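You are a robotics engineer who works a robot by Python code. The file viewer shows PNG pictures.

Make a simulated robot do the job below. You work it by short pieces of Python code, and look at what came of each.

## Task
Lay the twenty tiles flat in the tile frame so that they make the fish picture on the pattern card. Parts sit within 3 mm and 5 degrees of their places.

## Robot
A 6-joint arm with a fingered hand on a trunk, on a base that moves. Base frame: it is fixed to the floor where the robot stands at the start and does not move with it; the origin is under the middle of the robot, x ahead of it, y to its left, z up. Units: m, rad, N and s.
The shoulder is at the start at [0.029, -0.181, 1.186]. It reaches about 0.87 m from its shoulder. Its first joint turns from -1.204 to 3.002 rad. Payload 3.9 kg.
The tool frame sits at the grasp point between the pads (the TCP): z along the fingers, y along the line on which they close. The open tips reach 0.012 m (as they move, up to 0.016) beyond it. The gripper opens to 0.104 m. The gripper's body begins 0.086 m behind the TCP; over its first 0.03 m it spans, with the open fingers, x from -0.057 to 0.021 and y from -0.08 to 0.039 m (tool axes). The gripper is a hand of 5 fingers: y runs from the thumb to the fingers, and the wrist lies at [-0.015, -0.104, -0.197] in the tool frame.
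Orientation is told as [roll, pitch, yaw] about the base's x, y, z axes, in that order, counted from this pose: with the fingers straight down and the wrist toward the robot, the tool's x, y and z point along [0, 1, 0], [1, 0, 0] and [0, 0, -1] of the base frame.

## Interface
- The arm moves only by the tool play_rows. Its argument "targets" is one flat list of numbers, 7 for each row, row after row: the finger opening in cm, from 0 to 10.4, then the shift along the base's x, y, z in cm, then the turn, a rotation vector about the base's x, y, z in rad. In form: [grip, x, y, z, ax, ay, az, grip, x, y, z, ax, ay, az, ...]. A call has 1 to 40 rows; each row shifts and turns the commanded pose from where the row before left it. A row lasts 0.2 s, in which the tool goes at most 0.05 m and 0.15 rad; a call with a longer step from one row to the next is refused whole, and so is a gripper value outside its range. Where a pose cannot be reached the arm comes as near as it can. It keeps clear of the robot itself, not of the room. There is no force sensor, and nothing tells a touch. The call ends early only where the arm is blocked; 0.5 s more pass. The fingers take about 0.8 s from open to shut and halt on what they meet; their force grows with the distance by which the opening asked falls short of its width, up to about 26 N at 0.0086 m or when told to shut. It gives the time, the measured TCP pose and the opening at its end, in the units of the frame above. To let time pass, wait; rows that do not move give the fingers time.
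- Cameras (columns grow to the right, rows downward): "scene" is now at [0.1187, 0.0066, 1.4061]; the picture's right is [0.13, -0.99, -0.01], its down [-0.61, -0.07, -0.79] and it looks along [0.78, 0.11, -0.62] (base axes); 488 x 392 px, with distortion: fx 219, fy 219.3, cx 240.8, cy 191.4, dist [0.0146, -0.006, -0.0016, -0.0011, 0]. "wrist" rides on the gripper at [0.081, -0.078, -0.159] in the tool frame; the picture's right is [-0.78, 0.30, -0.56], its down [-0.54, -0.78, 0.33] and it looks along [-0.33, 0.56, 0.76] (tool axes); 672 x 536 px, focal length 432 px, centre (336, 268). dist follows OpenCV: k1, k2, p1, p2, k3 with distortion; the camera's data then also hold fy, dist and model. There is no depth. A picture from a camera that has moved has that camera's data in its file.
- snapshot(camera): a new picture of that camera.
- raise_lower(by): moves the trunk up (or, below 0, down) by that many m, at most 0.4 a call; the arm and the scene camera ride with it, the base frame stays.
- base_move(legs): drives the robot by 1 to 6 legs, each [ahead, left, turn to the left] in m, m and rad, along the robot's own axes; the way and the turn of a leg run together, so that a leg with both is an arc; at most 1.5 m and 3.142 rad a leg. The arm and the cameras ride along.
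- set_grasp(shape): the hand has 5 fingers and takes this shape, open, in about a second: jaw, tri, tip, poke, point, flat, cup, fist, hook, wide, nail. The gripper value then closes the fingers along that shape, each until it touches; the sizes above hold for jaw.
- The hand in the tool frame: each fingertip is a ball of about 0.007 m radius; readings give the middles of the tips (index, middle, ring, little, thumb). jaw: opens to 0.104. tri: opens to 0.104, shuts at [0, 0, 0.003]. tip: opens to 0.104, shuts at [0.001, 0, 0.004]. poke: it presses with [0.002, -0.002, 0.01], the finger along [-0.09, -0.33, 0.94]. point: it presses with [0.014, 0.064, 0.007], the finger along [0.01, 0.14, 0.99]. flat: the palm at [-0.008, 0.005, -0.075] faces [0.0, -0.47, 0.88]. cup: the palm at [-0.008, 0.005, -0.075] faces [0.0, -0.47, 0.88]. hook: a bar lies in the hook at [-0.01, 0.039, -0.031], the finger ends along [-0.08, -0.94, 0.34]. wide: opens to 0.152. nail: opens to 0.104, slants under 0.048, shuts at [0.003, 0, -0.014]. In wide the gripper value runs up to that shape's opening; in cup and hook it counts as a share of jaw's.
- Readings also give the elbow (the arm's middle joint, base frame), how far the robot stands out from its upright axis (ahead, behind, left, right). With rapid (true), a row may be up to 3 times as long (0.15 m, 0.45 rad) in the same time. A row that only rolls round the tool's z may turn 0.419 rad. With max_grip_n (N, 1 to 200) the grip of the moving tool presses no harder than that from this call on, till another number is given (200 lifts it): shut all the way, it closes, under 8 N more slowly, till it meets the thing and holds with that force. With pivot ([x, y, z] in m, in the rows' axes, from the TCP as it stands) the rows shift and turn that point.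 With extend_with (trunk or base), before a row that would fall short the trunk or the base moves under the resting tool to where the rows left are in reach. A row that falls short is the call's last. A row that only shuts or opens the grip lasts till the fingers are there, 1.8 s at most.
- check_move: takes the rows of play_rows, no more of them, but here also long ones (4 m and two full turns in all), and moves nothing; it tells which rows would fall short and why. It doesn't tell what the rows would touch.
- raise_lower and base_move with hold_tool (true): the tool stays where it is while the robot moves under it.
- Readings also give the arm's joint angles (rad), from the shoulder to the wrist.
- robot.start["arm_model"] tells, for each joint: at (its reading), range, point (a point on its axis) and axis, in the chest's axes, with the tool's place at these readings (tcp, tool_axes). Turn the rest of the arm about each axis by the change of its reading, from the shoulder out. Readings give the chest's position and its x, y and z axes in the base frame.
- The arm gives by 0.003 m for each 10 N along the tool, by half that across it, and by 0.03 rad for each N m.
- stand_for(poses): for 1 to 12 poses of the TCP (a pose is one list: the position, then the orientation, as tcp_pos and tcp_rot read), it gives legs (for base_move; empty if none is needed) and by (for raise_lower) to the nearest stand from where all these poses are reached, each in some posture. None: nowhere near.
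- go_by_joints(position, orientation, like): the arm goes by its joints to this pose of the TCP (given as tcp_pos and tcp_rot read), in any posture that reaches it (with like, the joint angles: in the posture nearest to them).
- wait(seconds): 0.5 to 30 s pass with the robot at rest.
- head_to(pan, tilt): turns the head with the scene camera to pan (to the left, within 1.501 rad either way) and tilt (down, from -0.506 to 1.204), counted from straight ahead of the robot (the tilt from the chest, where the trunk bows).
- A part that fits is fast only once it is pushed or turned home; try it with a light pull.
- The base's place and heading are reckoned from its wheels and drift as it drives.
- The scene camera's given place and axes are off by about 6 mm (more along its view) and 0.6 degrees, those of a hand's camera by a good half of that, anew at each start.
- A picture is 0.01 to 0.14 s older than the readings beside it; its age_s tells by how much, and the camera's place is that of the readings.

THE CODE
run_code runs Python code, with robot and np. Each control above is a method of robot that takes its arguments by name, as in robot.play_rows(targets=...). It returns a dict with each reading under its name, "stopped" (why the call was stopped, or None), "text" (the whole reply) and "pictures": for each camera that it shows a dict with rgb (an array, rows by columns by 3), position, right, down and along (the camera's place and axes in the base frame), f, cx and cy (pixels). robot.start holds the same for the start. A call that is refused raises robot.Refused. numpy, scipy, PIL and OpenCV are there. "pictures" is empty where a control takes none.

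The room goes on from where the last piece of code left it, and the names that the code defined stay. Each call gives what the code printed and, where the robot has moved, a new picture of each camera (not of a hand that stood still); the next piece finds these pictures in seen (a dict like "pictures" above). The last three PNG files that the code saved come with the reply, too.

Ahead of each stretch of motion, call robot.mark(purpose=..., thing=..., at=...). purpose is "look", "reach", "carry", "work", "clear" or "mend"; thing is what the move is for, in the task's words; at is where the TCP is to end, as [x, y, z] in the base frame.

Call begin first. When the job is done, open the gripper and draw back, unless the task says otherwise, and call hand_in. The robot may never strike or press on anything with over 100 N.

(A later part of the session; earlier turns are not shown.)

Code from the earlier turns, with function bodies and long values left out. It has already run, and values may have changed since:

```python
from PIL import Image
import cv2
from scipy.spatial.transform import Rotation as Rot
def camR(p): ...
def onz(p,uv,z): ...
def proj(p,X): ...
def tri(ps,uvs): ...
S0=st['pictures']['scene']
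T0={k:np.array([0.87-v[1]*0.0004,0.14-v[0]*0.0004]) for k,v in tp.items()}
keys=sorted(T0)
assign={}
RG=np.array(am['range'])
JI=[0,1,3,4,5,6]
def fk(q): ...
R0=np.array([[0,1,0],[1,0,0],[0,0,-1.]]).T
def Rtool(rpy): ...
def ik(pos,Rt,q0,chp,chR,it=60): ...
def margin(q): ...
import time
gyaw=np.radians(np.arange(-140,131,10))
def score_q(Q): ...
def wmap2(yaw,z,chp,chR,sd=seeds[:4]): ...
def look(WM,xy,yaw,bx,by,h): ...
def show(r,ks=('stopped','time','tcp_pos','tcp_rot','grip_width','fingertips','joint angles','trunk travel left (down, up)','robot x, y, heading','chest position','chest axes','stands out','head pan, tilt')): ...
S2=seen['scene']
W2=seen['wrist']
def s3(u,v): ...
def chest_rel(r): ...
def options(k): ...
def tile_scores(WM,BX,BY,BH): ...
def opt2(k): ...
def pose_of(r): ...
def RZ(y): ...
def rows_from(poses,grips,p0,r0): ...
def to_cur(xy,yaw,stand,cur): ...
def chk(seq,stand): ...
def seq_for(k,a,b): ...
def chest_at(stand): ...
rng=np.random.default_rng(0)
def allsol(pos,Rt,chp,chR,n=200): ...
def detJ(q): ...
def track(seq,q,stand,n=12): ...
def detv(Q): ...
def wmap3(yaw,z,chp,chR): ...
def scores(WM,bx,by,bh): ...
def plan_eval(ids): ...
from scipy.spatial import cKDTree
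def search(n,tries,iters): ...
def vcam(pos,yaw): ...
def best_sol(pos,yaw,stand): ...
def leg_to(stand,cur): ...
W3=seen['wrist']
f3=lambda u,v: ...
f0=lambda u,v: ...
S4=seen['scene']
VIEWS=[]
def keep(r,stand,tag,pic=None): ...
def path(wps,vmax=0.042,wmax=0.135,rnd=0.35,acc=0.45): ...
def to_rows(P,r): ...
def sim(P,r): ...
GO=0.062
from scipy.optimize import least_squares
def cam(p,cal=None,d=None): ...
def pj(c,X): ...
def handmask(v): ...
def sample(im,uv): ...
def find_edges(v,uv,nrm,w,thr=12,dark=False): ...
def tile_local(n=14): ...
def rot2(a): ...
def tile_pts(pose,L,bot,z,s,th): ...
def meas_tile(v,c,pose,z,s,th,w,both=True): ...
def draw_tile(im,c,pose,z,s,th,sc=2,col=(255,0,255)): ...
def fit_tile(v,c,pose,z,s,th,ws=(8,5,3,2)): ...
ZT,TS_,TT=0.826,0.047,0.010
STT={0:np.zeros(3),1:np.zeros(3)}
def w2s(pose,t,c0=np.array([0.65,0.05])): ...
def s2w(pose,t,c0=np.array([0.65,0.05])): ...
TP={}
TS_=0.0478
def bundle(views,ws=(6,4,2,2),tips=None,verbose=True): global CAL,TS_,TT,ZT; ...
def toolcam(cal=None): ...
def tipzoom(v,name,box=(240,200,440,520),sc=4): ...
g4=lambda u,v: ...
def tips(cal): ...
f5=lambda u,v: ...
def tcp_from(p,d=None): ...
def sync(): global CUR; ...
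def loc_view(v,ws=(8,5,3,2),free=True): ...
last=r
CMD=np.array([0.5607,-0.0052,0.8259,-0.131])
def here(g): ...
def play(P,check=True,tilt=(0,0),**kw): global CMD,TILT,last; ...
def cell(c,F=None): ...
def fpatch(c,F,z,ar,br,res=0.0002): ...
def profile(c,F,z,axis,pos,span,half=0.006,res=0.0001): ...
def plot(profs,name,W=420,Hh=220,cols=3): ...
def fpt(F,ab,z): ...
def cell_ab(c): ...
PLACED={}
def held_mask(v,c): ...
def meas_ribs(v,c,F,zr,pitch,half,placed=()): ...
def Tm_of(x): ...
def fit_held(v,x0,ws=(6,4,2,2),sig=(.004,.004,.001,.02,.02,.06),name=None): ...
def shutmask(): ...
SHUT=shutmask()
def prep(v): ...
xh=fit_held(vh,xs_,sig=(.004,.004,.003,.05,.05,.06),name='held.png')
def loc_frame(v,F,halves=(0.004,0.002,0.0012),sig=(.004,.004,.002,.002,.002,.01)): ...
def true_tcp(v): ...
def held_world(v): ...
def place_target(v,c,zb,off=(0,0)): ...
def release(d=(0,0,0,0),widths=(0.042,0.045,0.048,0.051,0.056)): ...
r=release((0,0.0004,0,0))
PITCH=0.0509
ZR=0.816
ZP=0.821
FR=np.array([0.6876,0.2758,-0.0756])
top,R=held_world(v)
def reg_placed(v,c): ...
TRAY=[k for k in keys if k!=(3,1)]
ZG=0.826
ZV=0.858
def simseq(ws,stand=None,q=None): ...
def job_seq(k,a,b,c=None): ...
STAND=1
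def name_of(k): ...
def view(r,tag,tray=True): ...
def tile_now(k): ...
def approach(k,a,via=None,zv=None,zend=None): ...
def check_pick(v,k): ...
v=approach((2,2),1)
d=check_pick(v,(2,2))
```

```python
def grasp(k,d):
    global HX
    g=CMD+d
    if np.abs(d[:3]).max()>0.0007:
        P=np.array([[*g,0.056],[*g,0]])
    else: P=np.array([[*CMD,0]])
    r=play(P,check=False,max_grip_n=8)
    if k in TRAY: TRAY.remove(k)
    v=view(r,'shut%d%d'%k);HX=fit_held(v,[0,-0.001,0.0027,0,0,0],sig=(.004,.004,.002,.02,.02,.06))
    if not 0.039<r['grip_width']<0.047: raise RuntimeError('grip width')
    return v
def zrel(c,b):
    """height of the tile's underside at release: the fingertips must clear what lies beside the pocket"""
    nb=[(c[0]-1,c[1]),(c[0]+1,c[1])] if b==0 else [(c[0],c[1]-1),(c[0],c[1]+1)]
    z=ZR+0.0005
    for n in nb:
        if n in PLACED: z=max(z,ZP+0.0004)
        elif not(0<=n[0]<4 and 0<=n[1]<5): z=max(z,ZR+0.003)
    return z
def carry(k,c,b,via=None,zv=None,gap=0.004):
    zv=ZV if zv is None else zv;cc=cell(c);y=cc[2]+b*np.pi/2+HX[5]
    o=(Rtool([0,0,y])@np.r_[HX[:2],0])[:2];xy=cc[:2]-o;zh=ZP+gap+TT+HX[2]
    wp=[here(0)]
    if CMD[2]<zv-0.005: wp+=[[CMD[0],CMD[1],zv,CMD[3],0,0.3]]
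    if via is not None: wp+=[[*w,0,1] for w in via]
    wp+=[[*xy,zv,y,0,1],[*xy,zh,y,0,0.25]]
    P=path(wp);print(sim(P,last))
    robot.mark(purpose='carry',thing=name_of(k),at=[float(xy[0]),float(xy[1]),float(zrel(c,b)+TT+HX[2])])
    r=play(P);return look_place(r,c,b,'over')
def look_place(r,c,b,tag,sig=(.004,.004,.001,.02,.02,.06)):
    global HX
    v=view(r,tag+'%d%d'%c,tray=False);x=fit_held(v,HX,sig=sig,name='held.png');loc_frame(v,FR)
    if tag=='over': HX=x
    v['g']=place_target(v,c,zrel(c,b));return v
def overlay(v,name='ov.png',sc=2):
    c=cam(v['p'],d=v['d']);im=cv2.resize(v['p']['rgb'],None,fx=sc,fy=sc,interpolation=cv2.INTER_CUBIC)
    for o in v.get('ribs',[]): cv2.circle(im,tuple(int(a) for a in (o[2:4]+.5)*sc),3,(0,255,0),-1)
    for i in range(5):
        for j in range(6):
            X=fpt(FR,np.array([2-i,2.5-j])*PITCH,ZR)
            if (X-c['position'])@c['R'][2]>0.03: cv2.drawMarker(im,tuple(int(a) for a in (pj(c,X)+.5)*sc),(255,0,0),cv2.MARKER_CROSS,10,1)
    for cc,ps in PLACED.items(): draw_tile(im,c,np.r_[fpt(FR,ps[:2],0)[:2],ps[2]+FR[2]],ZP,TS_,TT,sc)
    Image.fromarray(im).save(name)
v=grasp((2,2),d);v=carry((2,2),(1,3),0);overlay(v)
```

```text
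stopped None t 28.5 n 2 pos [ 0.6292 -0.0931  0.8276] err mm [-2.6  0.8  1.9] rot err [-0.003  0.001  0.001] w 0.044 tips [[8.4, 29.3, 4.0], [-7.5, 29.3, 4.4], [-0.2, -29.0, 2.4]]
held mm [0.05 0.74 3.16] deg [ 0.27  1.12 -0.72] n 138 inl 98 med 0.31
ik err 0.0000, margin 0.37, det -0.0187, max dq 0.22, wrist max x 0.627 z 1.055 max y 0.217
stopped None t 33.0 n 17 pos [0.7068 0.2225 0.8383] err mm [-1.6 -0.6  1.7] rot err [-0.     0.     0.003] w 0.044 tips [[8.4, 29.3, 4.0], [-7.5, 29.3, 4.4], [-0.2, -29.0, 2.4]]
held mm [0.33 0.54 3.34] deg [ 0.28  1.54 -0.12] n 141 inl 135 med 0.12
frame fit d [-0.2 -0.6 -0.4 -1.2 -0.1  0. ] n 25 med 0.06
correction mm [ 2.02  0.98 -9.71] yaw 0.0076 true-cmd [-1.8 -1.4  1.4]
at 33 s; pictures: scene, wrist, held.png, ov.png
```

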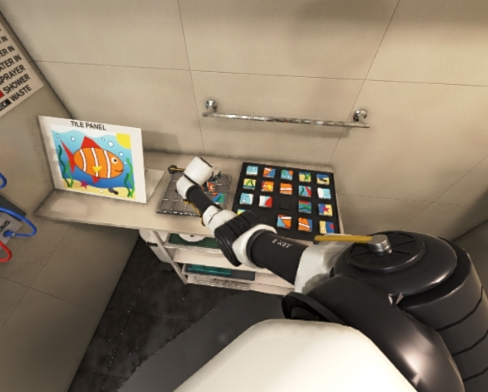

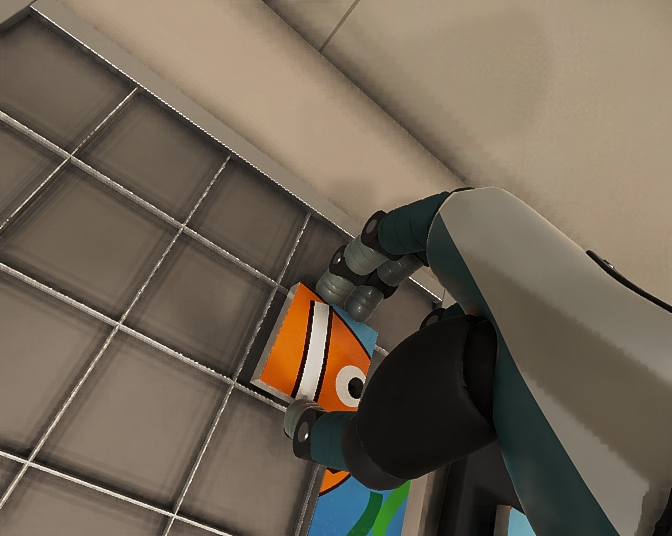

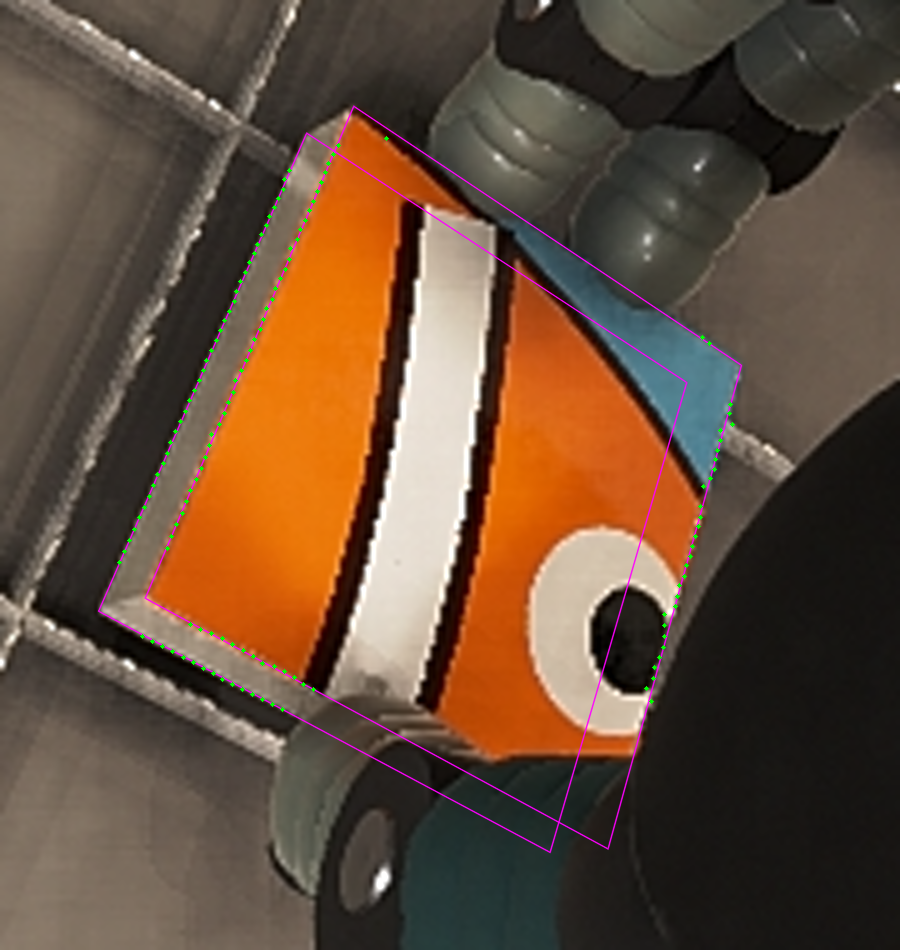

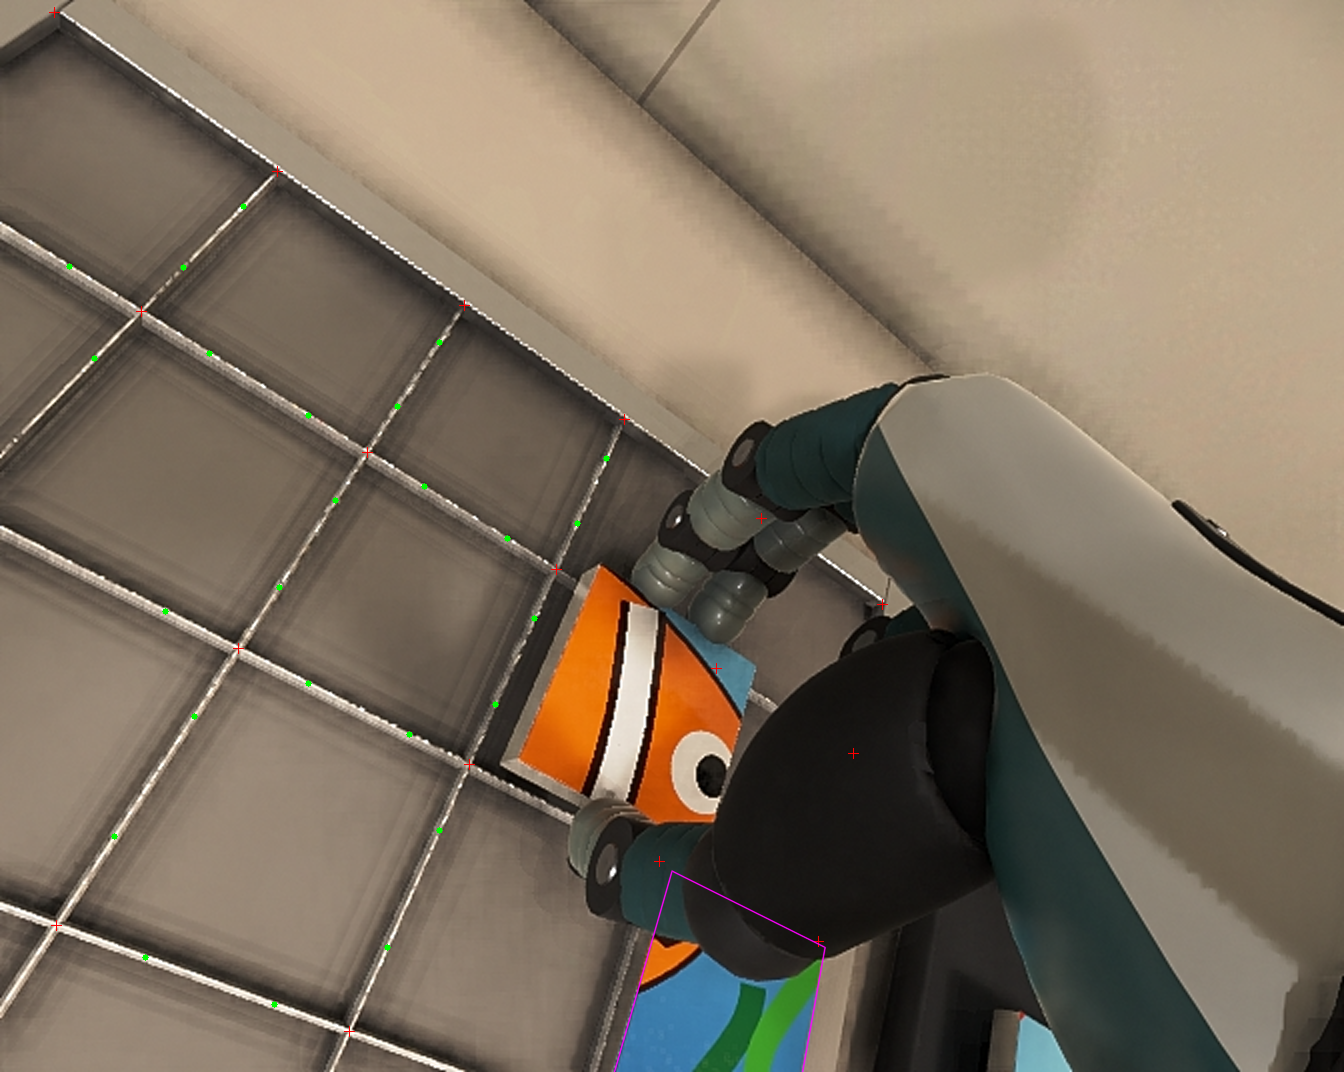

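```python
def lower(v,c,b):
    g=v['g'];dz=CMD[2]-g[2]
    if dz>0.003: P=np.array([[g[0],g[1],CMD[2]-0.35*dz,g[3],0],[g[0],g[1],g[2]+0.2*dz,g[3],0],[*g,0]])
    else: P=np.array([[*g,0]])
    r=play(P,check=False);return look_place(r,c,b,'low',sig=(.004,.004,.0004,.01,.01,.06))
v=lower(v,(1,3),0)
```

```text
stopped None t 33.9 n 3 pos [0.7086 0.2238 0.8278] err mm [-1.8 -0.3  0.9] rot err [-0.     0.001 -0.003] w 0.044 tips [[8.4, 29.3, 4.0], [-7.5, 29.3, 4.4], [-0.2, -29.0, 2.4]]
held mm [0.34 0.55 3.34] deg [ 0.3   1.51 -0.16] n 143 inl 137 med 0.14
frame fit d [-0.3 -1.4  0.6 -1.1 -0.3 -1.6] n 22 med 0.04
correction mm [ 0.4   0.53 -0.21] yaw 0.007 true-cmd [-2.2 -2.   1.6]
at 34 s; pictures: scene, wrist, held.png
```

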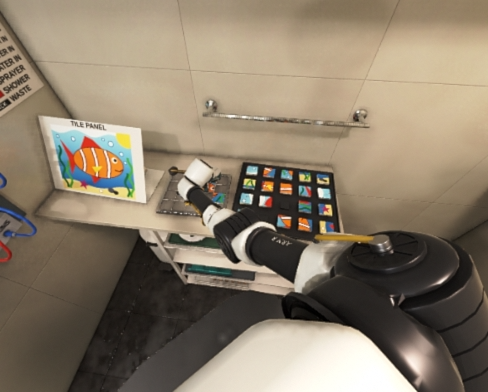

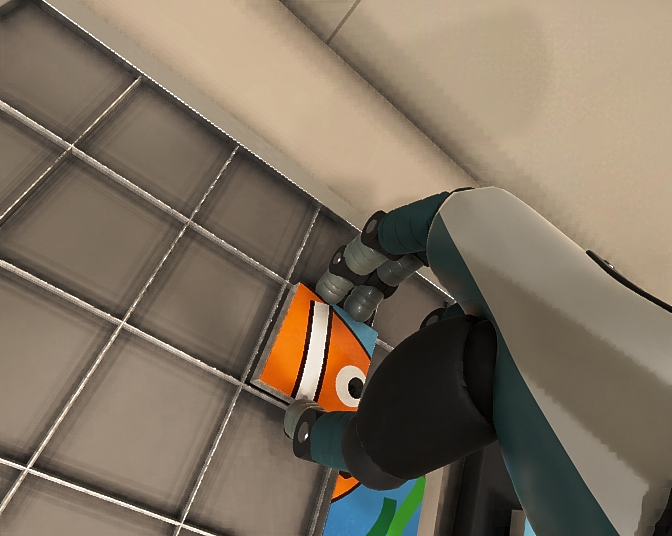

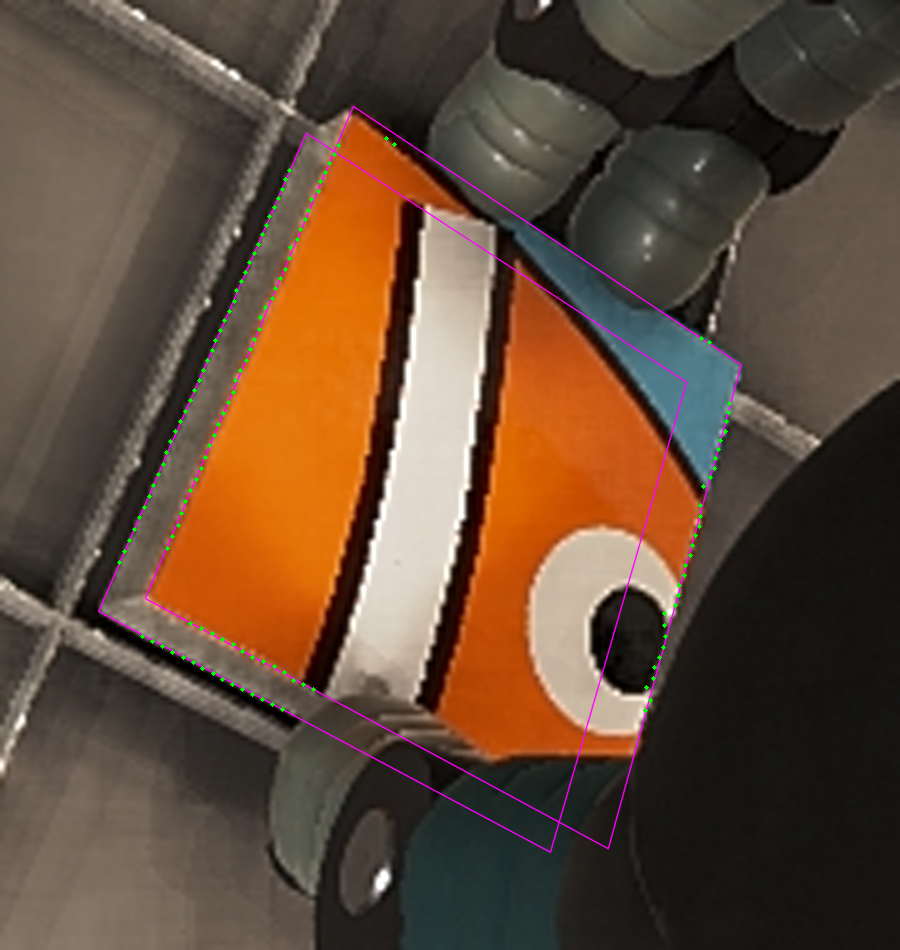

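```python
def openmask(v):
    m=np.ones((536,672),np.uint8)
    q=lambda u,v:(int(round(230+u/5)),int(round(260+v/5)))
    poly=[(0,0),(672,0),(672,285),(590,238),(500,178),(436,182),(372,200),(335,235),(318,258),q(430,90),q(450,180),q(600,280),q(700,300),q(790,330),q(790,430),q(715,520),q(660,640),q(610,770),q(520,785),q(400,755),q(290,745),q(235,800),q(215,900),(285,480),(350,505),(400,502),(445,470),(490,452),(520,536),(0,536)]
    cv2.fillPoly(m,[np.array(poly)],0);return m
OPENM=openmask(None)
def let_go(v,k,c,gain=1.0):
    global CMD
    d=(v['g']-CMD)*gain;d[2]=0
    robot.mark(purpose='clear',thing=name_of(k),at=[float(a) for a in (CMD+d)[:3]])
    top,R=held_world(v);drop=top[2]-ZP
    r=release(d);v2=view(r,'rel%d%d'%c,tray=False);prep(v2);v2['m']=OPENM
    x0=HX.copy();x0[2]+=drop;x0[3:5]=0
    v2['held']=Tm_of(x0);loc_frame(v2,FR)
    p,Rt=true_tcp(v2);cc=cell(c);x0[:3]=Rt.T@(np.r_[cc[:2],ZP]-p)
    fit_held(v2,x0,ws=(4,3,2,2),sig=(.004,.004,.003,.05,.05,.06),name='held.png',);reg_placed(v2,c)
    CMD[:3]+=0.6*(p-CMD[:3]);return v2
v2=let_go(v,(2,2),(1,3))
```

```text
stopped None t 35.7 n 5 pos [0.709  0.2243 0.8279] err mm [-1.8 -0.3  1. ] rot err [-0.     0.003 -0.003] w 0.0553 tips [[8.1, 34.7, 4.1], [-8.0, 35.0, 3.9], [0.6, -35.6, 3.0]]
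frame fit d [-0.5 -1.  -0.1 -1.1 -0.7  0.4] n 23 med 0.06
held mm [0.03 0.96 8.36] deg [-0.28 -0.44 -0.16] n 202 inl 165 med 0.18
placed (1, 3) off mm [0.46 0.05] yaw deg 0.12 top z 0.8196 tilt deg [-0.13  0.54]
at 36 s; pictures: scene, wrist, held.png
```

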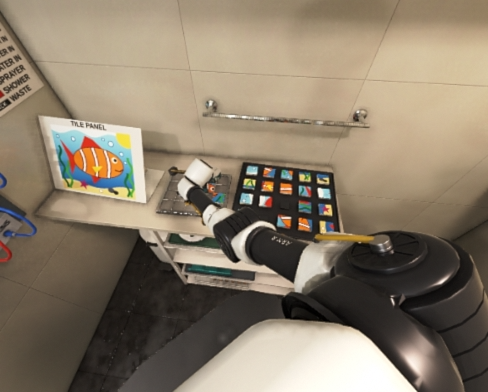

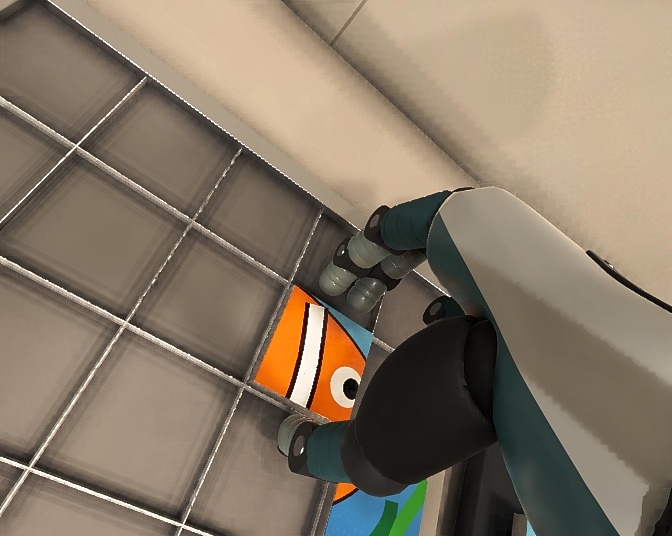

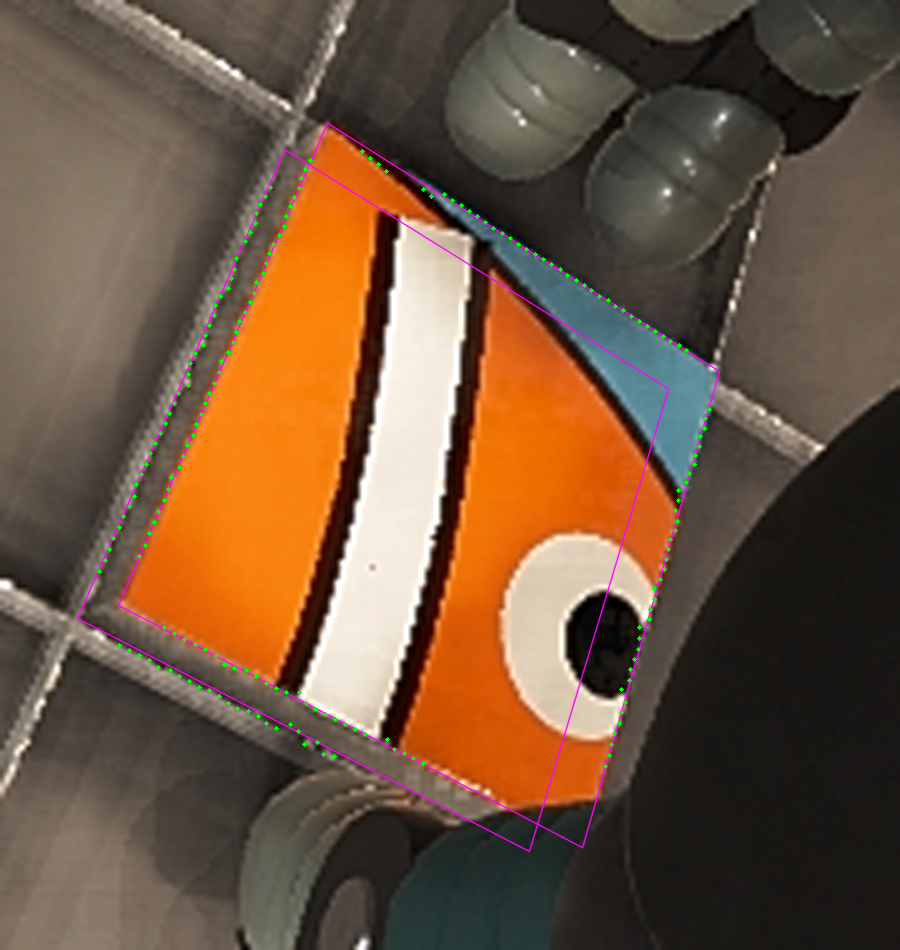

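```python
import inspect
def fit_held(v,x0,ws=(6,4,2,2),sig=(.004,.004,.001,.02,.02,.06),name=None,bottom=True):
    prep(v);c=toolcam();x=np.array(x0,float);x0=x.copy();TLh,TNh=tile_local(48);TLh=TLh.copy()
    TLh=TNh+(TLh-TNh)*0.93/0.82
    for w in ws:
        T=Tm_of(x);O=[]
        X=np.c_[TLh*TS_/2,np.zeros(len(TLh))];N=np.c_[TNh,np.zeros(len(TLh))];Xw=X@T[:3,:3].T+T[:3,3];Nw=N@T[:3,:3].T
        face=((c['position']-Xw)*Nw).sum(1)
        for bot,sel in ((0,np.ones(len(X),bool)),(1,face>0.03)):
            if bot and (w>2 or not bottom): continue
            Xl=X[sel]-[0,0,bot*TT];Xs=Xl@T[:3,:3].T+T[:3,3];uv=pj(c,Xs);tg=pj(c,Xs+0.001*np.cross(T[:3,2],Nw[sel]))-uv
            n=np.c_[tg[:,1],-tg[:,0]];n/=np.linalg.norm(n,axis=1)[:,None];n*=np.sign(((pj(c,Xs+0.001*Nw[sel])-uv)*n).sum(1))[:,None]
            e,ok=find_edges(v,uv,n,w,thr=6);O.append(np.c_[Xl,e,n,np.full(len(e),1-0.5*bot)][ok])
        O=np.vstack(O)
        def f(x):
            T=Tm_of(x);return ((pj(c,O[:,:3]@T[:3,:3].T+T[:3,3])-O[:,3:5])*O[:,5:7]).sum(1)
        def g(x):
            e=f(x);sc=max(0.4,w/4);return np.r_[np.sign(e)*np.sqrt(np.log1p((e/sc)**2))*sc*O[:,7]/1.0,(x-x0)/sig]
        x=least_squares(g,x,x_scale=[1e-3]*3+[2e-2]*3).x
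    e=f(x);v['held']=Tm_of(x);v['hx']=x
    print('held mm',(x[:3]*1000).round(2),'deg',np.degrees(x[3:]).round(2),'n',len(e),'inl',(abs(e)<0.7).sum(),'med',np.median(abs(e)).round(2))
    if name:
        x0_,y0_,sc=230,260,4;im=cv2.resize(v['p']['rgb'][y0_:450,x0_:410],None,fx=sc,fy=sc,interpolation=cv2.INTER_CUBIC)
        Lc=np.array([[1,1],[-1,1],[-1,-1],[1,-1.]])*TS_/2;T=v['held']
        for z in ((0,-TT) if bottom else ()):
            uv=(pj(c,np.c_[Lc,np.full(4,z)]@T[:3,:3].T+T[:3,3])-[x0_,y0_]+.5)*sc-.5;cv2.polylines(im,[np.round(uv*16).astype(np.int32)],True,(255,0,255),1,cv2.LINE_AA,4)
        for o in O[::2]: cv2.circle(im,tuple(int(a) for a in (o[3:5]-[x0_,y0_]+.5)*sc),1,(0,255,0),-1)
        Image.fromarray(im).save(name)
    return x
for tag,c in (('rel24',(2,4)),('rel13',(1,3))):
    u=[u for u in VIEWS if u['tag']==tag][0];u['m']=OPENM;fit_held(u,u['hx'],ws=(2,1.5,1.5),sig=(.004,.004,.003,.05,.05,.06),bottom=False);reg_placed(u,c)
def let_go(v,k,c,gain=1.0):
    global CMD
    d=(v['g']-CMD)*gain;d[2]=0
    robot.mark(purpose='clear',thing=name_of(k),at=[float(a) for a in (CMD+d)[:3]])
    top,R=held_world(v);drop=top[2]-ZP
    r=release(d);v2=view(r,'rel%d%d'%c,tray=False);prep(v2);v2['m']=OPENM
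    x0=HX.copy();x0[2]+=drop;x0[3:5]=0
    v2['held']=Tm_of(x0);loc_frame(v2,FR)
    p,Rt=true_tcp(v2);cc=cell(c);x0[:3]=Rt.T@(np.r_[cc[:2],ZP]-p)
    fit_held(v2,x0,ws=(4,3,2,1.5),sig=(.004,.004,.003,.05,.05,.06),name='held.png',bottom=False);reg_placed(v2,c)
    CMD[:3]+=0.6*(p-CMD[:3]);return v2
v=approach((0,4),0);d=check_pick(v,(0,4))
```

```text
held mm [ 0.75 -0.84  7.95] deg [ 0.55  0.17 -0.53] n 161 inl 159 med 0.11
placed (2, 4) off mm [-0.46  0.44] yaw deg 0.17 top z 0.8209 tilt deg [ 0.59 -0.31]
held mm [-0.07  1.07  8.61] deg [-0.24 -0.58 -0.14] n 166 inl 153 med 0.14
placed (1, 3) off mm [ 0.57 -0.06] yaw deg 0.09 top z 0.8194 tilt deg [-0.08  0.67]
ik err 0.0000, margin 0.38, det -0.0086, max dq 0.12, wrist max x 0.663 z 1.055 max y 0.216
stopped None t 40.4 n 18 pos [ 0.7685 -0.2731  0.8272] err mm [-0.4  0.7  0.7] rot err [-0.003 -0.     0.004] w 0.0611 tips [[9.3, 37.8, 4.2], [-8.5, 38.0, 4.0], [0.0, -39.5, 2.3]]
tray fit d [-1.2 -1.  -1.9  0.1 -6.3  3.6] 176 0.19
pick error mm [0.3 0.1 0.4] yaw -0.007 tilt [-0.002 -0.007] true-cmd [-0.3 -0.1 -0.9]
at 40 s; pictures: scene, wrist
```

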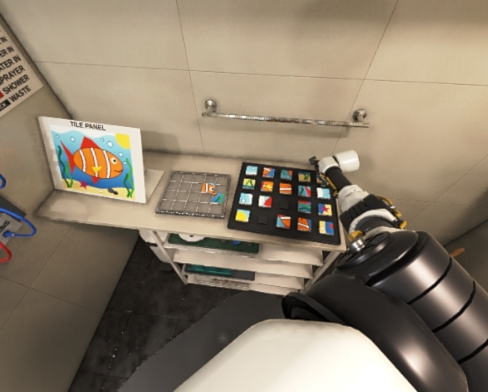

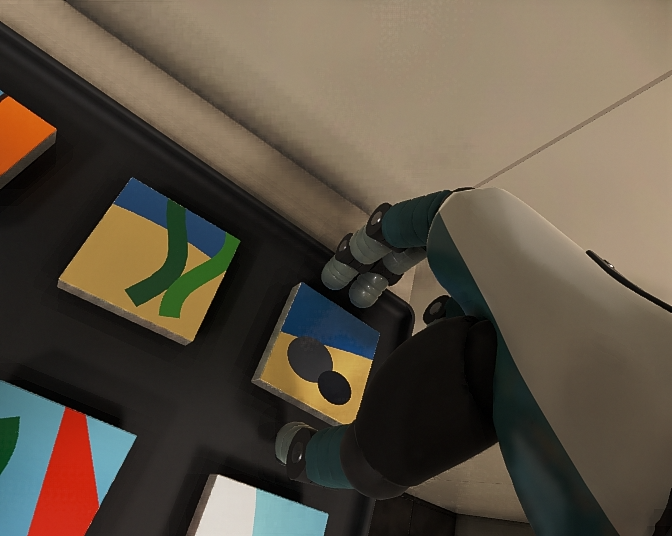

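```python
ZP=0.8203
v=grasp((0,4),d);v=carry((0,4),(3,3),0)
```

```text
stopped None t 42.0 n 1 pos [ 0.7684 -0.2732  0.8272] err mm [-0.5  0.6  0.7] rot err [-0.003 -0.     0.004] w 0.0423 tips [[9.3, 27.5, 3.5], [-8.4, 29.1, 4.0], [-0.2, -31.0, 3.7]]
held mm [-0.65 -0.74  3.5 ] deg [-0.4  -0.    0.36] n 163 inl 160 med 0.16
ik err 0.0000, margin 0.23, det -0.0102, max dq 0.15, wrist max x 0.663 z 1.055 max y 0.224
ik err 0.0000, margin 0.23, det -0.0102, max dq 0.15, wrist max x 0.663 z 1.055 max y 0.224
Traceback (most recent call last):
  File "code49", line 3, in <module>
    v=grasp((0,4),d);v=carry((0,4),(3,3),0)
                       ~~~~~^^^^^^^^^^^^^^^
  File "code45", line 30, in carry
    r=play(P);return look_place(r,c,b,'over')
  File "code35", line 11, in play
    if 'every row is in reach' not in c: print(sim(P,last));raise RuntimeError(c)
                                                            ^^^^^^^^^^^^^^^^^^^^^
RuntimeError: would fall short: row 17 (row 17: the arm would meet the robot's body; short by 0.01 m and 0.0 rad; another posture of the arm reaches the last pose; with extend_with the robot looks for a place from which the rows are in reach)
fingertips at the last pose, as now bent (base frame): [[0.636, 0.239, 0.833], [0.635, 0.222, 0.833], [0.599, 0.208, 0.897], [0.597, 0.197, 0.903], [0.577, 0.234, 0.834]]
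at 42 s; pictures: scene, wrist
```

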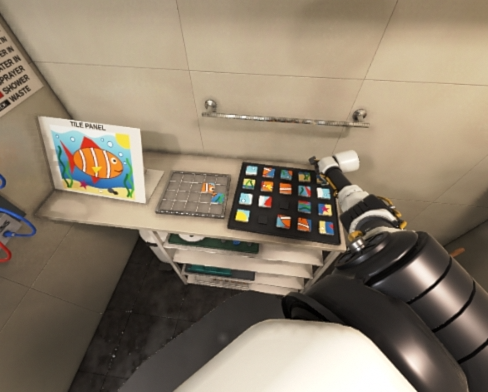

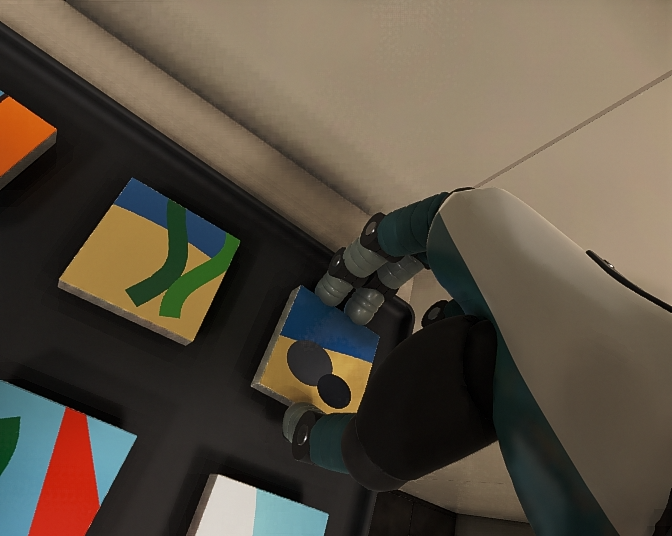

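```python
import re
chp=np.array(last['chest position']);chR=np.array(last['chest axes']).T
def probe(goal_path):
    P=np.array(goal_path,float);rows=rows_from([(q[:3],RZ(q[3])) for q in P],[0]*len(P),CMD[:3],RZ(CMD[3]))
    txt=robot.check_move(targets=rows)['text'];m_=re.search(r'\(row (\d+): ([^;]*);',txt)
    return (None,'') if 'every row' in txt else (int(m_.group(1))-1,m_.group(2))
bs=last['robot x, y, heading'];Hh=bs[2]
def rel2w(x,y): return np.array(bs[:2])+rot2(Hh)@np.array([x,y])
DATA=[];t0=time.time()
for yr in (-100,-70,-45,-20,20,50,80):
    for x in (0.42,0.5,0.56,0.62,0.68):
        z=0.83;yw=Hh+np.radians(yr)
        st_=rel2w(0.55,-0.36)
        y0=-0.36
        pth=[[*st_,0.85,CMD[3]],[*st_,0.85,(CMD[3]+yw)/2],[*st_,0.84,yw],[*rel2w(x,y0),z,yw]]+[[*rel2w(x,y),z,yw] for y in np.arange(y0+0.015,0.17,0.015)]
        i,why=probe(pth);q=np.array(last['joint angles']);qs=[]
        for w in pth:
            q,e=ik(w[:3],Rtool([0,0,w[3]]),q,chp,chR,it=30);qs.append((q,e))
        if i is None or i<4: print(yr,x,i,why);continue
        q=qs[i][0];t,R,ax,pts=fk(q)
        print(yr,x,'y %.3f'%(y0+0.015*(i-3)),why[:32],q.round(2),'e%.3f'%qs[i][1],'elbow',pts[2].round(3))
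        if 'body' in why: DATA.append((yr,x,qs[i-1][0],q))
print(time.time()-t0)
```

```text
-100 0.42 y -0.255 the arm would meet the robot's b [ 0.26 -0.18  0.    1.26 -0.81 -1.67  1.78] e0.000 elbow [ 0.152 -0.118 -0.305]
-100 0.5 y -0.195 the arm would meet the robot's b [ 0.56 -0.25  0.    0.77 -0.82 -1.6   1.98] e0.000 elbow [ 0.236 -0.095 -0.253]
-100 0.56 y -0.210 joint 3 at its end (1 is at the  [ 0.83 -0.19  0.    0.34 -0.73 -1.47  2.1 ] e0.008 elbow [ 0.299 -0.113 -0.196]
-100 0.62 3 the arm is stretched
-100 0.68 3 joint 3 at its end (1 is at the shoulder)
-70 0.42 y -0.285 the arm would meet the robot's b [ 0.09 -0.1   0.    1.49 -0.72 -1.38  1.28] e0.000 elbow [ 0.1   -0.143 -0.323]
-70 0.5 y -0.240 the arm would meet the robot's b [ 0.35 -0.17  0.    1.14 -0.8  -1.34  1.4 ] e0.000 elbow [ 0.178 -0.12  -0.295]
-70 0.56 y -0.180 the arm would meet the robot's b [ 0.6  -0.25  0.    0.71 -0.88 -1.28  1.6 ] e0.000 elbow [ 0.245 -0.097 -0.247]
-70 0.62 3 the arm is stretched
-70 0.68 3 joint 3 at its end (1 is at the shoulder)
-45 0.42 y -0.300 the arm would meet the robot's b [-0.01  0.    0.    1.64 -0.48 -1.18  0.86] e0.000 elbow [ 0.066 -0.178 -0.329]
-45 0.5 y -0.225 the arm would meet the robot's b [ 0.23 -0.17  0.    1.32 -0.68 -1.14  0.94] e0.000 elbow [ 0.144 -0.121 -0.309]
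-45 0.56 y -0.195 the arm would meet the robot's b [ 0.44 -0.2   0.    1.   -0.74 -1.08  1.07] e0.000 elbow [ 0.204 -0.113 -0.28 ]
-45 0.62 y -0.090 the arm would meet the robot's b [ 0.85 -0.31  0.    0.2  -0.97 -0.92  1.54] e0.000 elbow [ 0.297 -0.077 -0.183]
-45 0.68 3 the arm is stretched
-20 0.42 y -0.255 the arm would meet the robot's b [-0.07 -0.03  0.    1.75 -0.26 -1.07  0.39] e0.000 elbow [ 0.048 -0.169 -0.33 ]
-20 0.5 y -0.195 the arm would meet the robot's b [ 0.17 -0.17  0.    1.45 -0.43 -1.02  0.43] e0.000 elbow [ 0.126 -0.121 -0.314]
-20 0.56 y -0.180 the arm would meet the robot's b [ 0.37 -0.17  0.    1.17 -0.46 -0.96  0.52] e0.000 elbow [ 0.184 -0.121 -0.292]
-20 0.62 y -0.105 the arm would meet the robot's b [ 0.63 -0.26  0.    0.68 -0.67 -0.82  0.78] e0.000 elbow [ 0.252 -0.092 -0.239]
-20 0.68 3 the arm is stretched
20 0.42 y -0.195 the arm would meet the robot's b [-0.04  0.01  0.    1.82  0.24 -1.16 -0.37] e0.000 elbow [ 0.055 -0.181 -0.33 ]
20 0.5 y -0.120 the arm would meet the robot's b [ 0.2  -0.19  0.    1.51  0.04 -1.1  -0.38] e0.000 elbow [ 0.134 -0.115 -0.311]
20 0.56 y -0.105 the arm would meet the robot's b [ 0.4  -0.19  0.    1.22  0.03 -1.01 -0.34] e0.000 elbow [ 0.192 -0.115 -0.287]
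20 0.62 y -0.030 the arm would meet the robot's b [ 0.68 -0.28  0.    0.7  -0.11 -0.77 -0.19] e0.000 elbow [ 0.262 -0.085 -0.227]
20 0.68 3 the arm is stretched
50 0.42 y -0.120 the arm would meet the robot's b [ 0.06 -0.09  0.    1.74  0.41 -1.39 -0.88] e0.000 elbow [ 0.09  -0.149 -0.325]
50 0.5 y -0.075 the arm would meet the robot's b [ 0.31 -0.18  0.    1.4   0.32 -1.29 -0.88] e0.000 elbow [ 0.168 -0.12  -0.299]
50 0.56 y -0.030 the arm would meet the robot's b [ 0.54 -0.23  0.    1.04  0.28 -1.13 -0.86] e0.000 elbow [ 0.23  -0.102 -0.26 ]
50 0.62 3 the arm is stretched
50 0.68 3 the arm is stretched
80 0.42 2 the arm is stretched
80 0.5 2 the arm is stretched
80 0.56 2 the arm is stretched
80 0.62 2 the arm is stretched
80 0.68 2 the arm is stretched
20.33732843399048
at 42 s; pictures: scene, wrist
```

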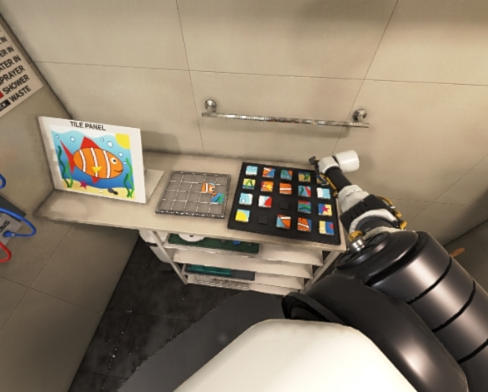

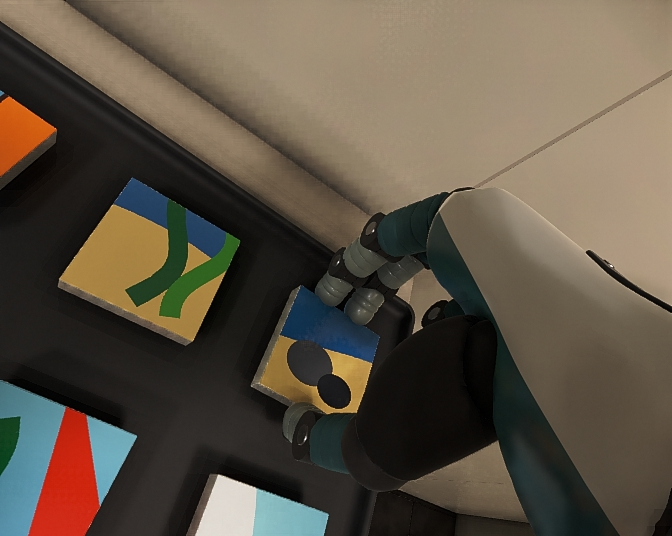

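```python
def q2min(q1): return np.interp(q1,[-0.3,-0.03,0.08,0.18,0.37,0.6,0.85],[0.06,0.05,-0.05,-0.13,-0.135,-0.21,-0.27])
def score_q(Q):
    m=np.minimum(Q-RG[:,0],RG[:,1]-Q)[:,JI]
    m[:,2]=np.minimum(m[:,2],(Q[:,3]-0.15)*0.5);m[:,1]=np.minimum(m[:,1],(Q[:,1]-q2min(Q[:,0]))*1.5)
    return m.min(1)
def margin(q): return score_q(q[None])[0]
chpU,chRU=chest_rel(last);print(chpU,chRU)
WM=np.minimum(np.array([wmap3(y,0.826,chpU,chRU) for y in gyaw]),np.array([wmap3(y,0.858,chpU,chRU) for y in gyaw]))
# scene camera offset from known tile centres
obs=[(S0,proj(S0,[*T0[k],0.83])[0],np.r_[w2s(TP[k],STT[0])[:2],ZT]) for k in keys]
def scam(p,x):
    R=camR(p);q=dict(p);q['position']=np.array(p['position'])+R.T@x[:3];R=Rot.from_rotvec(x[3:]).as_matrix().T@R
    q['right'],q['down'],q['along']=R;return q
rr=least_squares(lambda x:np.r_[np.concatenate([(proj(scam(p,x),X)[0]-uv)/0.5 for p,uv,X in obs]),x/[.005,.005,.008,.01,.01,.01]],np.zeros(6),x_scale=1e-3);SC=rr.x;print(SC,np.abs(rr.fun[:-6]).mean()*0.5)
s0c,s2c,s4c=scam(S0,SC),scam(S2,SC),scam(S4,SC);w2c=cam(W2)
f4=lambda u,v:(140+(u+.5)/4-.5,90+(v+.5)/4-.5)
print('rail R',tri([s0c,s2c,s4c,w2c],[s3(1173,459),s3(1105,609),f4(915,143),(222,75)]))
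print('rail L',tri([s0c,s2c,s4c],[s3(628,411),s3(643,551),f4(250,96)]))
print('mount R',tri([s0c,s2c,s4c,w2c],[s3(1140,430),s3(1079,582),f4(878,100),(237,42)]))
print('mount L',tri([s0c,s2c,s4c],[s3(658,390),s3(667,530),f4(284,62)]))
print('card TR',tri([s0c,s2c,s4c],[s3(434,438),s3(477,576),f4(3,157)]),'BR',tri([s0c,s2c,s4c],[s3(417,679),s3(452,786),f4(25,452)]))
print('table FR',onz(cam(W3),(130+480/4,1165/4),0.806),'BR',onz(cam(W3),(130+1268/4,485/4),0.806))
```

```text
[-0.0326 -0.0046  1.3407] [[ 1.      0.002   0.0011]
 [-0.002   1.     -0.0044]
 [-0.0011  0.0044  1.    ]]
[-0.0022 -0.0028 -0.0041  0.0051 -0.005  -0.002 ] 0.1056245205294978
rail R (array([ 0.7962, -0.3692,  1.0768]), [np.float64(0.001996036054204891), np.float64(0.0023890343255293838), np.float64(0.0029867924495341047), np.float64(0.0012151473843784895)])
rail L (array([0.8519, 0.232 , 1.0811]), [np.float64(0.0024618835316460247), np.float64(0.0017175591255478178), np.float64(0.0032189992917275017)])
mount R (array([ 0.8628, -0.358 ,  1.0766]), [np.float64(0.0016144025975584225), np.float64(0.0025101955077247292), np.float64(0.0020914168710219937), np.float64(0.0017583948196786623)])
mount L (array([0.8948, 0.2042, 1.0918]), [np.float64(0.0020239475976201625), np.float64(0.0036988539696841743), np.float64(0.003893499671436575)])
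card TR (array([0.7625, 0.4388, 1.077 ]), [np.float64(0.0021416870322212584), np.float64(0.003332000470133619), np.float64(0.0029975694069690278)]) BR (array([0.6188, 0.4636, 0.8258]), [np.float64(0.0019203552835436394), np.float64(0.0009010101193016376), np.float64(0.0024341747119692035)])
table FR [[ 0.4456 -0.2986  0.806 ]] BR [[ 0.8531 -0.3367  0.806 ]]
at 42 s; pictures: none, as the robot has not moved
```

```python
BX,BY,BH=[a.ravel() for a in np.meshgrid(np.arange(-0.04,0.22,0.01),np.arange(-0.1,0.47,0.01),np.arange(-0.1,1.25,0.05),indexing='ij')]
clear=(0.4456-BX)*0.9955+(-0.2986-BY)*(-0.095)-0.30
m=clear>0.02;bx,by,bh,cl=BX[m],BY[m],BH[m],clear[m];print(len(bx))
PK={(k,a):look(WM,TP[k][:2],TP[k][2]+a*np.pi/2,bx,by,bh) for k in keys for a in (-1,0,1)}
PL={(k,b):look(WM,cell(assign[k][0])[:2],FR[2]+b*np.pi/2,bx,by,bh) for k in keys for b in (-1,0,1)}
XYZ=np.c_[bx,by,bh*0.3];kd=cKDTree(XYZ)
def sid(s): return kd.query([s[0],s[1],s[2]*0.3])[1]
JOB={}
for k in keys:
    o=opt2(k)
    JOB[k]=o if o else [(0,0),(0,1)]
def build(rem):
    global REM,PKa,PLa,OWN
    REM=rem;L=[(n,k,a,b) for n,k in enumerate(rem) for a,b in JOB[k]];OWN=np.array([l[0] for l in L])
    PKa=np.array([PK[k,a] for n,k,a,b in L]).T.copy();PLa=np.array([PL[k,b] for n,k,a,b in L]).T.copy();return L
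LL=build([k for k in keys if k not in ((3,1),(2,2),(0,4))])
TWO=[(0,0),(0,2)]
def plan_eval(ids,first=None,cap=0.12):
    pk=PKa[ids];pl=PLa[ids];same=np.minimum(pk,pl).max(0)
    two=np.minimum(np.maximum.accumulate(pk,0),pl).max(0)
    same=np.where(ISTWO,two,same)
    s=np.full(len(REM),-1.);np.maximum.at(s,OWN,same);car={}
    tr=np.minimum(pk[:-1],pl[1:])
    free=list(range(len(ids)-1))
    for n in np.argsort(s)[:len(free)+1]:
        if not free or s[n]>cap: break
        sub=tr[free][:,OWN==n];t,o=np.unravel_index(sub.argmax(),sub.shape)
        if sub[t,o]>s[n]: s[n]=sub[t,o];car[REM[n]]=(free[t],JOB[REM[n]][o]);free.pop(t)
    f=1 if first is None else first[ids[0]]
    pts=np.vstack([CURS,XYZ[ids]]);dist=np.linalg.norm(np.diff(pts,axis=0),axis=1).sum()
    return min(s.min(),f,cap)+1.5*np.minimum(np.r_[s,f],cap).mean()+0.2*np.minimum(s,0.3).mean()-0.03*dist,s,car
def search(n,tries,iters,first=None):
    out=[];good=np.where(np.minimum(PKa,PLa).max(1)>0.1)[0]
    for _ in range(tries):
        ids=sorted(rng.choice(good,n),key=lambda i:by[i]);v=plan_eval(ids,first)[0]
        for it in range(iters):
            j=rng.integers(n);sc=rng.choice([0.012,0.03,0.1])
            c=list(ids);c[j]=kd.query(XYZ[ids[j]]+rng.normal(0,sc,3))[1]
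            w=plan_eval(c,first)[0]
            if w>v-0.012*rng.exponential()*(1-it/iters)**2: ids,v=c,w
        out.append((v,ids))
    return sorted(out,key=lambda x:-x[0])
ISTWO=np.array([l[1] in TWO for l in LL]);b_=last['robot x, y, heading'];CURS=np.array([b_[0],b_[1],b_[2]*0.3])
i0=sid(b_);print('here',[(k,o,round(min(PK[k,o[0]][i0],PL[k,o[1]][i0]),2)) for k in REM for o in JOB[k] if min(PK[k,o[0]][i0],PL[k,o[1]][i0])>-0.03])
for k in REM: print(k,assign[k][0],[(o,np.minimum(PK[k,o[0]],PL[k,o[1]]).max().round(2)) for o in JOB[k]])
BEST={};t0=time.time()
for n in (3,4,5):
    o=search(n,8,5000,PL[(0,4),0]);BEST[n]=o[0][1]
    for v_,ids in o[:3]:
        _,s,car=plan_eval(ids,PL[(0,4),0]);print(n,round(v_,3),np.sort(s)[:4].round(2),PL[(0,4),0][ids[0]].round(2),[np.round([bx[i],by[i],bh[i]],2).tolist() for i in ids],car)
print(time.time()-t0)
```

```text
33048
here [((0, 2), (0, 0), np.float64(0.26)), ((0, 3), (0, 0), np.float64(0.05))]
(0, 0) (0, 1) [((0, 0), np.float64(0.41)), ((0, 1), np.float64(0.47))]
(0, 1) (2, 1) [((0, -1), np.float64(0.17))]
(0, 2) (1, 4) [((0, 0), np.float64(0.43)), ((0, 1), np.float64(0.52))]
(0, 3) (3, 4) [((0, 0), np.float64(0.31))]
(1, 0) (3, 0) [((-1, 1), np.float64(0.37)), ((1, -1), np.float64(0.11))]
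(1, 1) (2, 2) [((-1, 0), np.float64(0.4)), ((0, 1), np.float64(0.5))]
(1, 2) (1, 2) [((-1, 0), np.float64(0.39)), ((0, 1), np.float64(0.42))]
(1, 3) (1, 0) [((0, 0), np.float64(0.17)), ((1, 1), np.float64(0.25))]
(1, 4) (0, 0) [((1, 0), np.float64(0.12))]
(2, 0) (0, 3) [((-1, 0), np.float64(0.39)), ((0, 1), np.float64(0.43))]
(2, 1) (0, 2) [((0, -1), np.float64(0.16)), ((1, 0), np.float64(0.38))]
(2, 3) (2, 0) [((0, -1), np.float64(0.06)), ((1, 0), np.float64(0.18))]
(2, 4) (3, 1) [((0, -1), np.float64(0.04)), ((1, 0), np.float64(0.15))]
(3, 0) (0, 4) [((-1, 1), np.float64(0.18)), ((1, -1), np.float64(0.27))]
(3, 2) (1, 1) [((0, -1), np.float64(0.01)), ((1, 0), np.float64(0.28))]
(3, 3) (2, 3) [((0, -1), np.float64(0.18)), ((1, 0), np.float64(0.3))]
(3, 4) (3, 2) [((-1, 0), np.float64(0.36)), ((0, 1), np.float64(0.28))]
3 0.194 [0.02 0.05 0.08 0.09] 0.19 [[0.05, 0.13, 0.75], [0.08, -0.05, 0.7], [0.13, 0.35, 0.45]] {(1, 4): (1, (1, 0))}
3 0.191 [0.02 0.05 0.05 0.06] 0.12 [[0.07, 0.02, 0.9], [0.08, 0.35, 0.4], [0.12, 0.34, 0.5]] {(1, 4): (0, (1, 0)), (2, 3): (1, (0, -1))}
3 0.191 [0.02 0.05 0.05 0.06] 0.12 [[0.07, 0.02, 0.9], [0.08, 0.35, 0.4], [0.12, 0.34, 0.5]] {(1, 4): (0, (1, 0)), (2, 3): (1, (0, -1))}
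4 0.319 [0.12 0.13 0.14 0.14] 0.18 [[0.02, 0.05, 0.8], [-0.02, 0.28, 0.6], [0.16, 0.13, 0.6], [0.1, 0.32, 0.5]] {(2, 3): (0, (1, 0)), (1, 4): (2, (1, 0)), (3, 0): (1, (-1, 1))}
4 0.297 [0.1  0.12 0.13 0.13] 0.21 [[0.03, 0.08, 0.8], [0.03, 0.22, 0.6], [0.16, 0.13, 0.6], [0.13, 0.39, 0.45]] {(1, 4): (2, (1, 0)), (2, 3): (0, (1, 0))}
4 0.297 [0.09 0.12 0.13 0.13] 0.21 [[0.03, 0.08, 0.8], [0.02, 0.23, 0.6], [0.16, 0.13, 0.7], [0.11, 0.3, 0.55]] {(2, 3): (0, (1, 0)), (1, 4): (2, (1, 0))}
5 0.325 [0.12 0.13 0.13 0.15] 0.21 [[0.03, 0.08, 0.8], [0.02, 0.23, 0.6], [0.16, 0.13, 0.6], [0.11, 0.3, 0.55], [0.17, 0.27, 0.4]] {(2, 3): (0, (1, 0)), (1, 4): (2, (1, 0))}
5 0.324 [0.12 0.12 0.13 0.14] 0.21 [[0.02, 0.07, 0.8], [0.02, 0.23, 0.6], [-0.02, 0.23, 0.6], [0.16, 0.14, 0.65], [0.11, 0.3, 0.55]] {(2, 3): (0, (1, 0)), (3, 0): (2, (-1, 1)), (1, 4): (3, (1, 0))}
5 0.318 [0.11 0.12 0.12 0.13] 0.17 [[0.03, 0.06, 0.8], [0.1, 0.08, 0.85], [0.12, 0.07, 0.7], [0.11, 0.33, 0.45], [0.16, 0.45, 0.35]] {(1, 4): (2, (1, 0)), (2, 3): (0, (1, 0)), (1, 3): (3, (0, 0))}
22.077919483184814
at 42 s; pictures: none, as the robot has not moved
```

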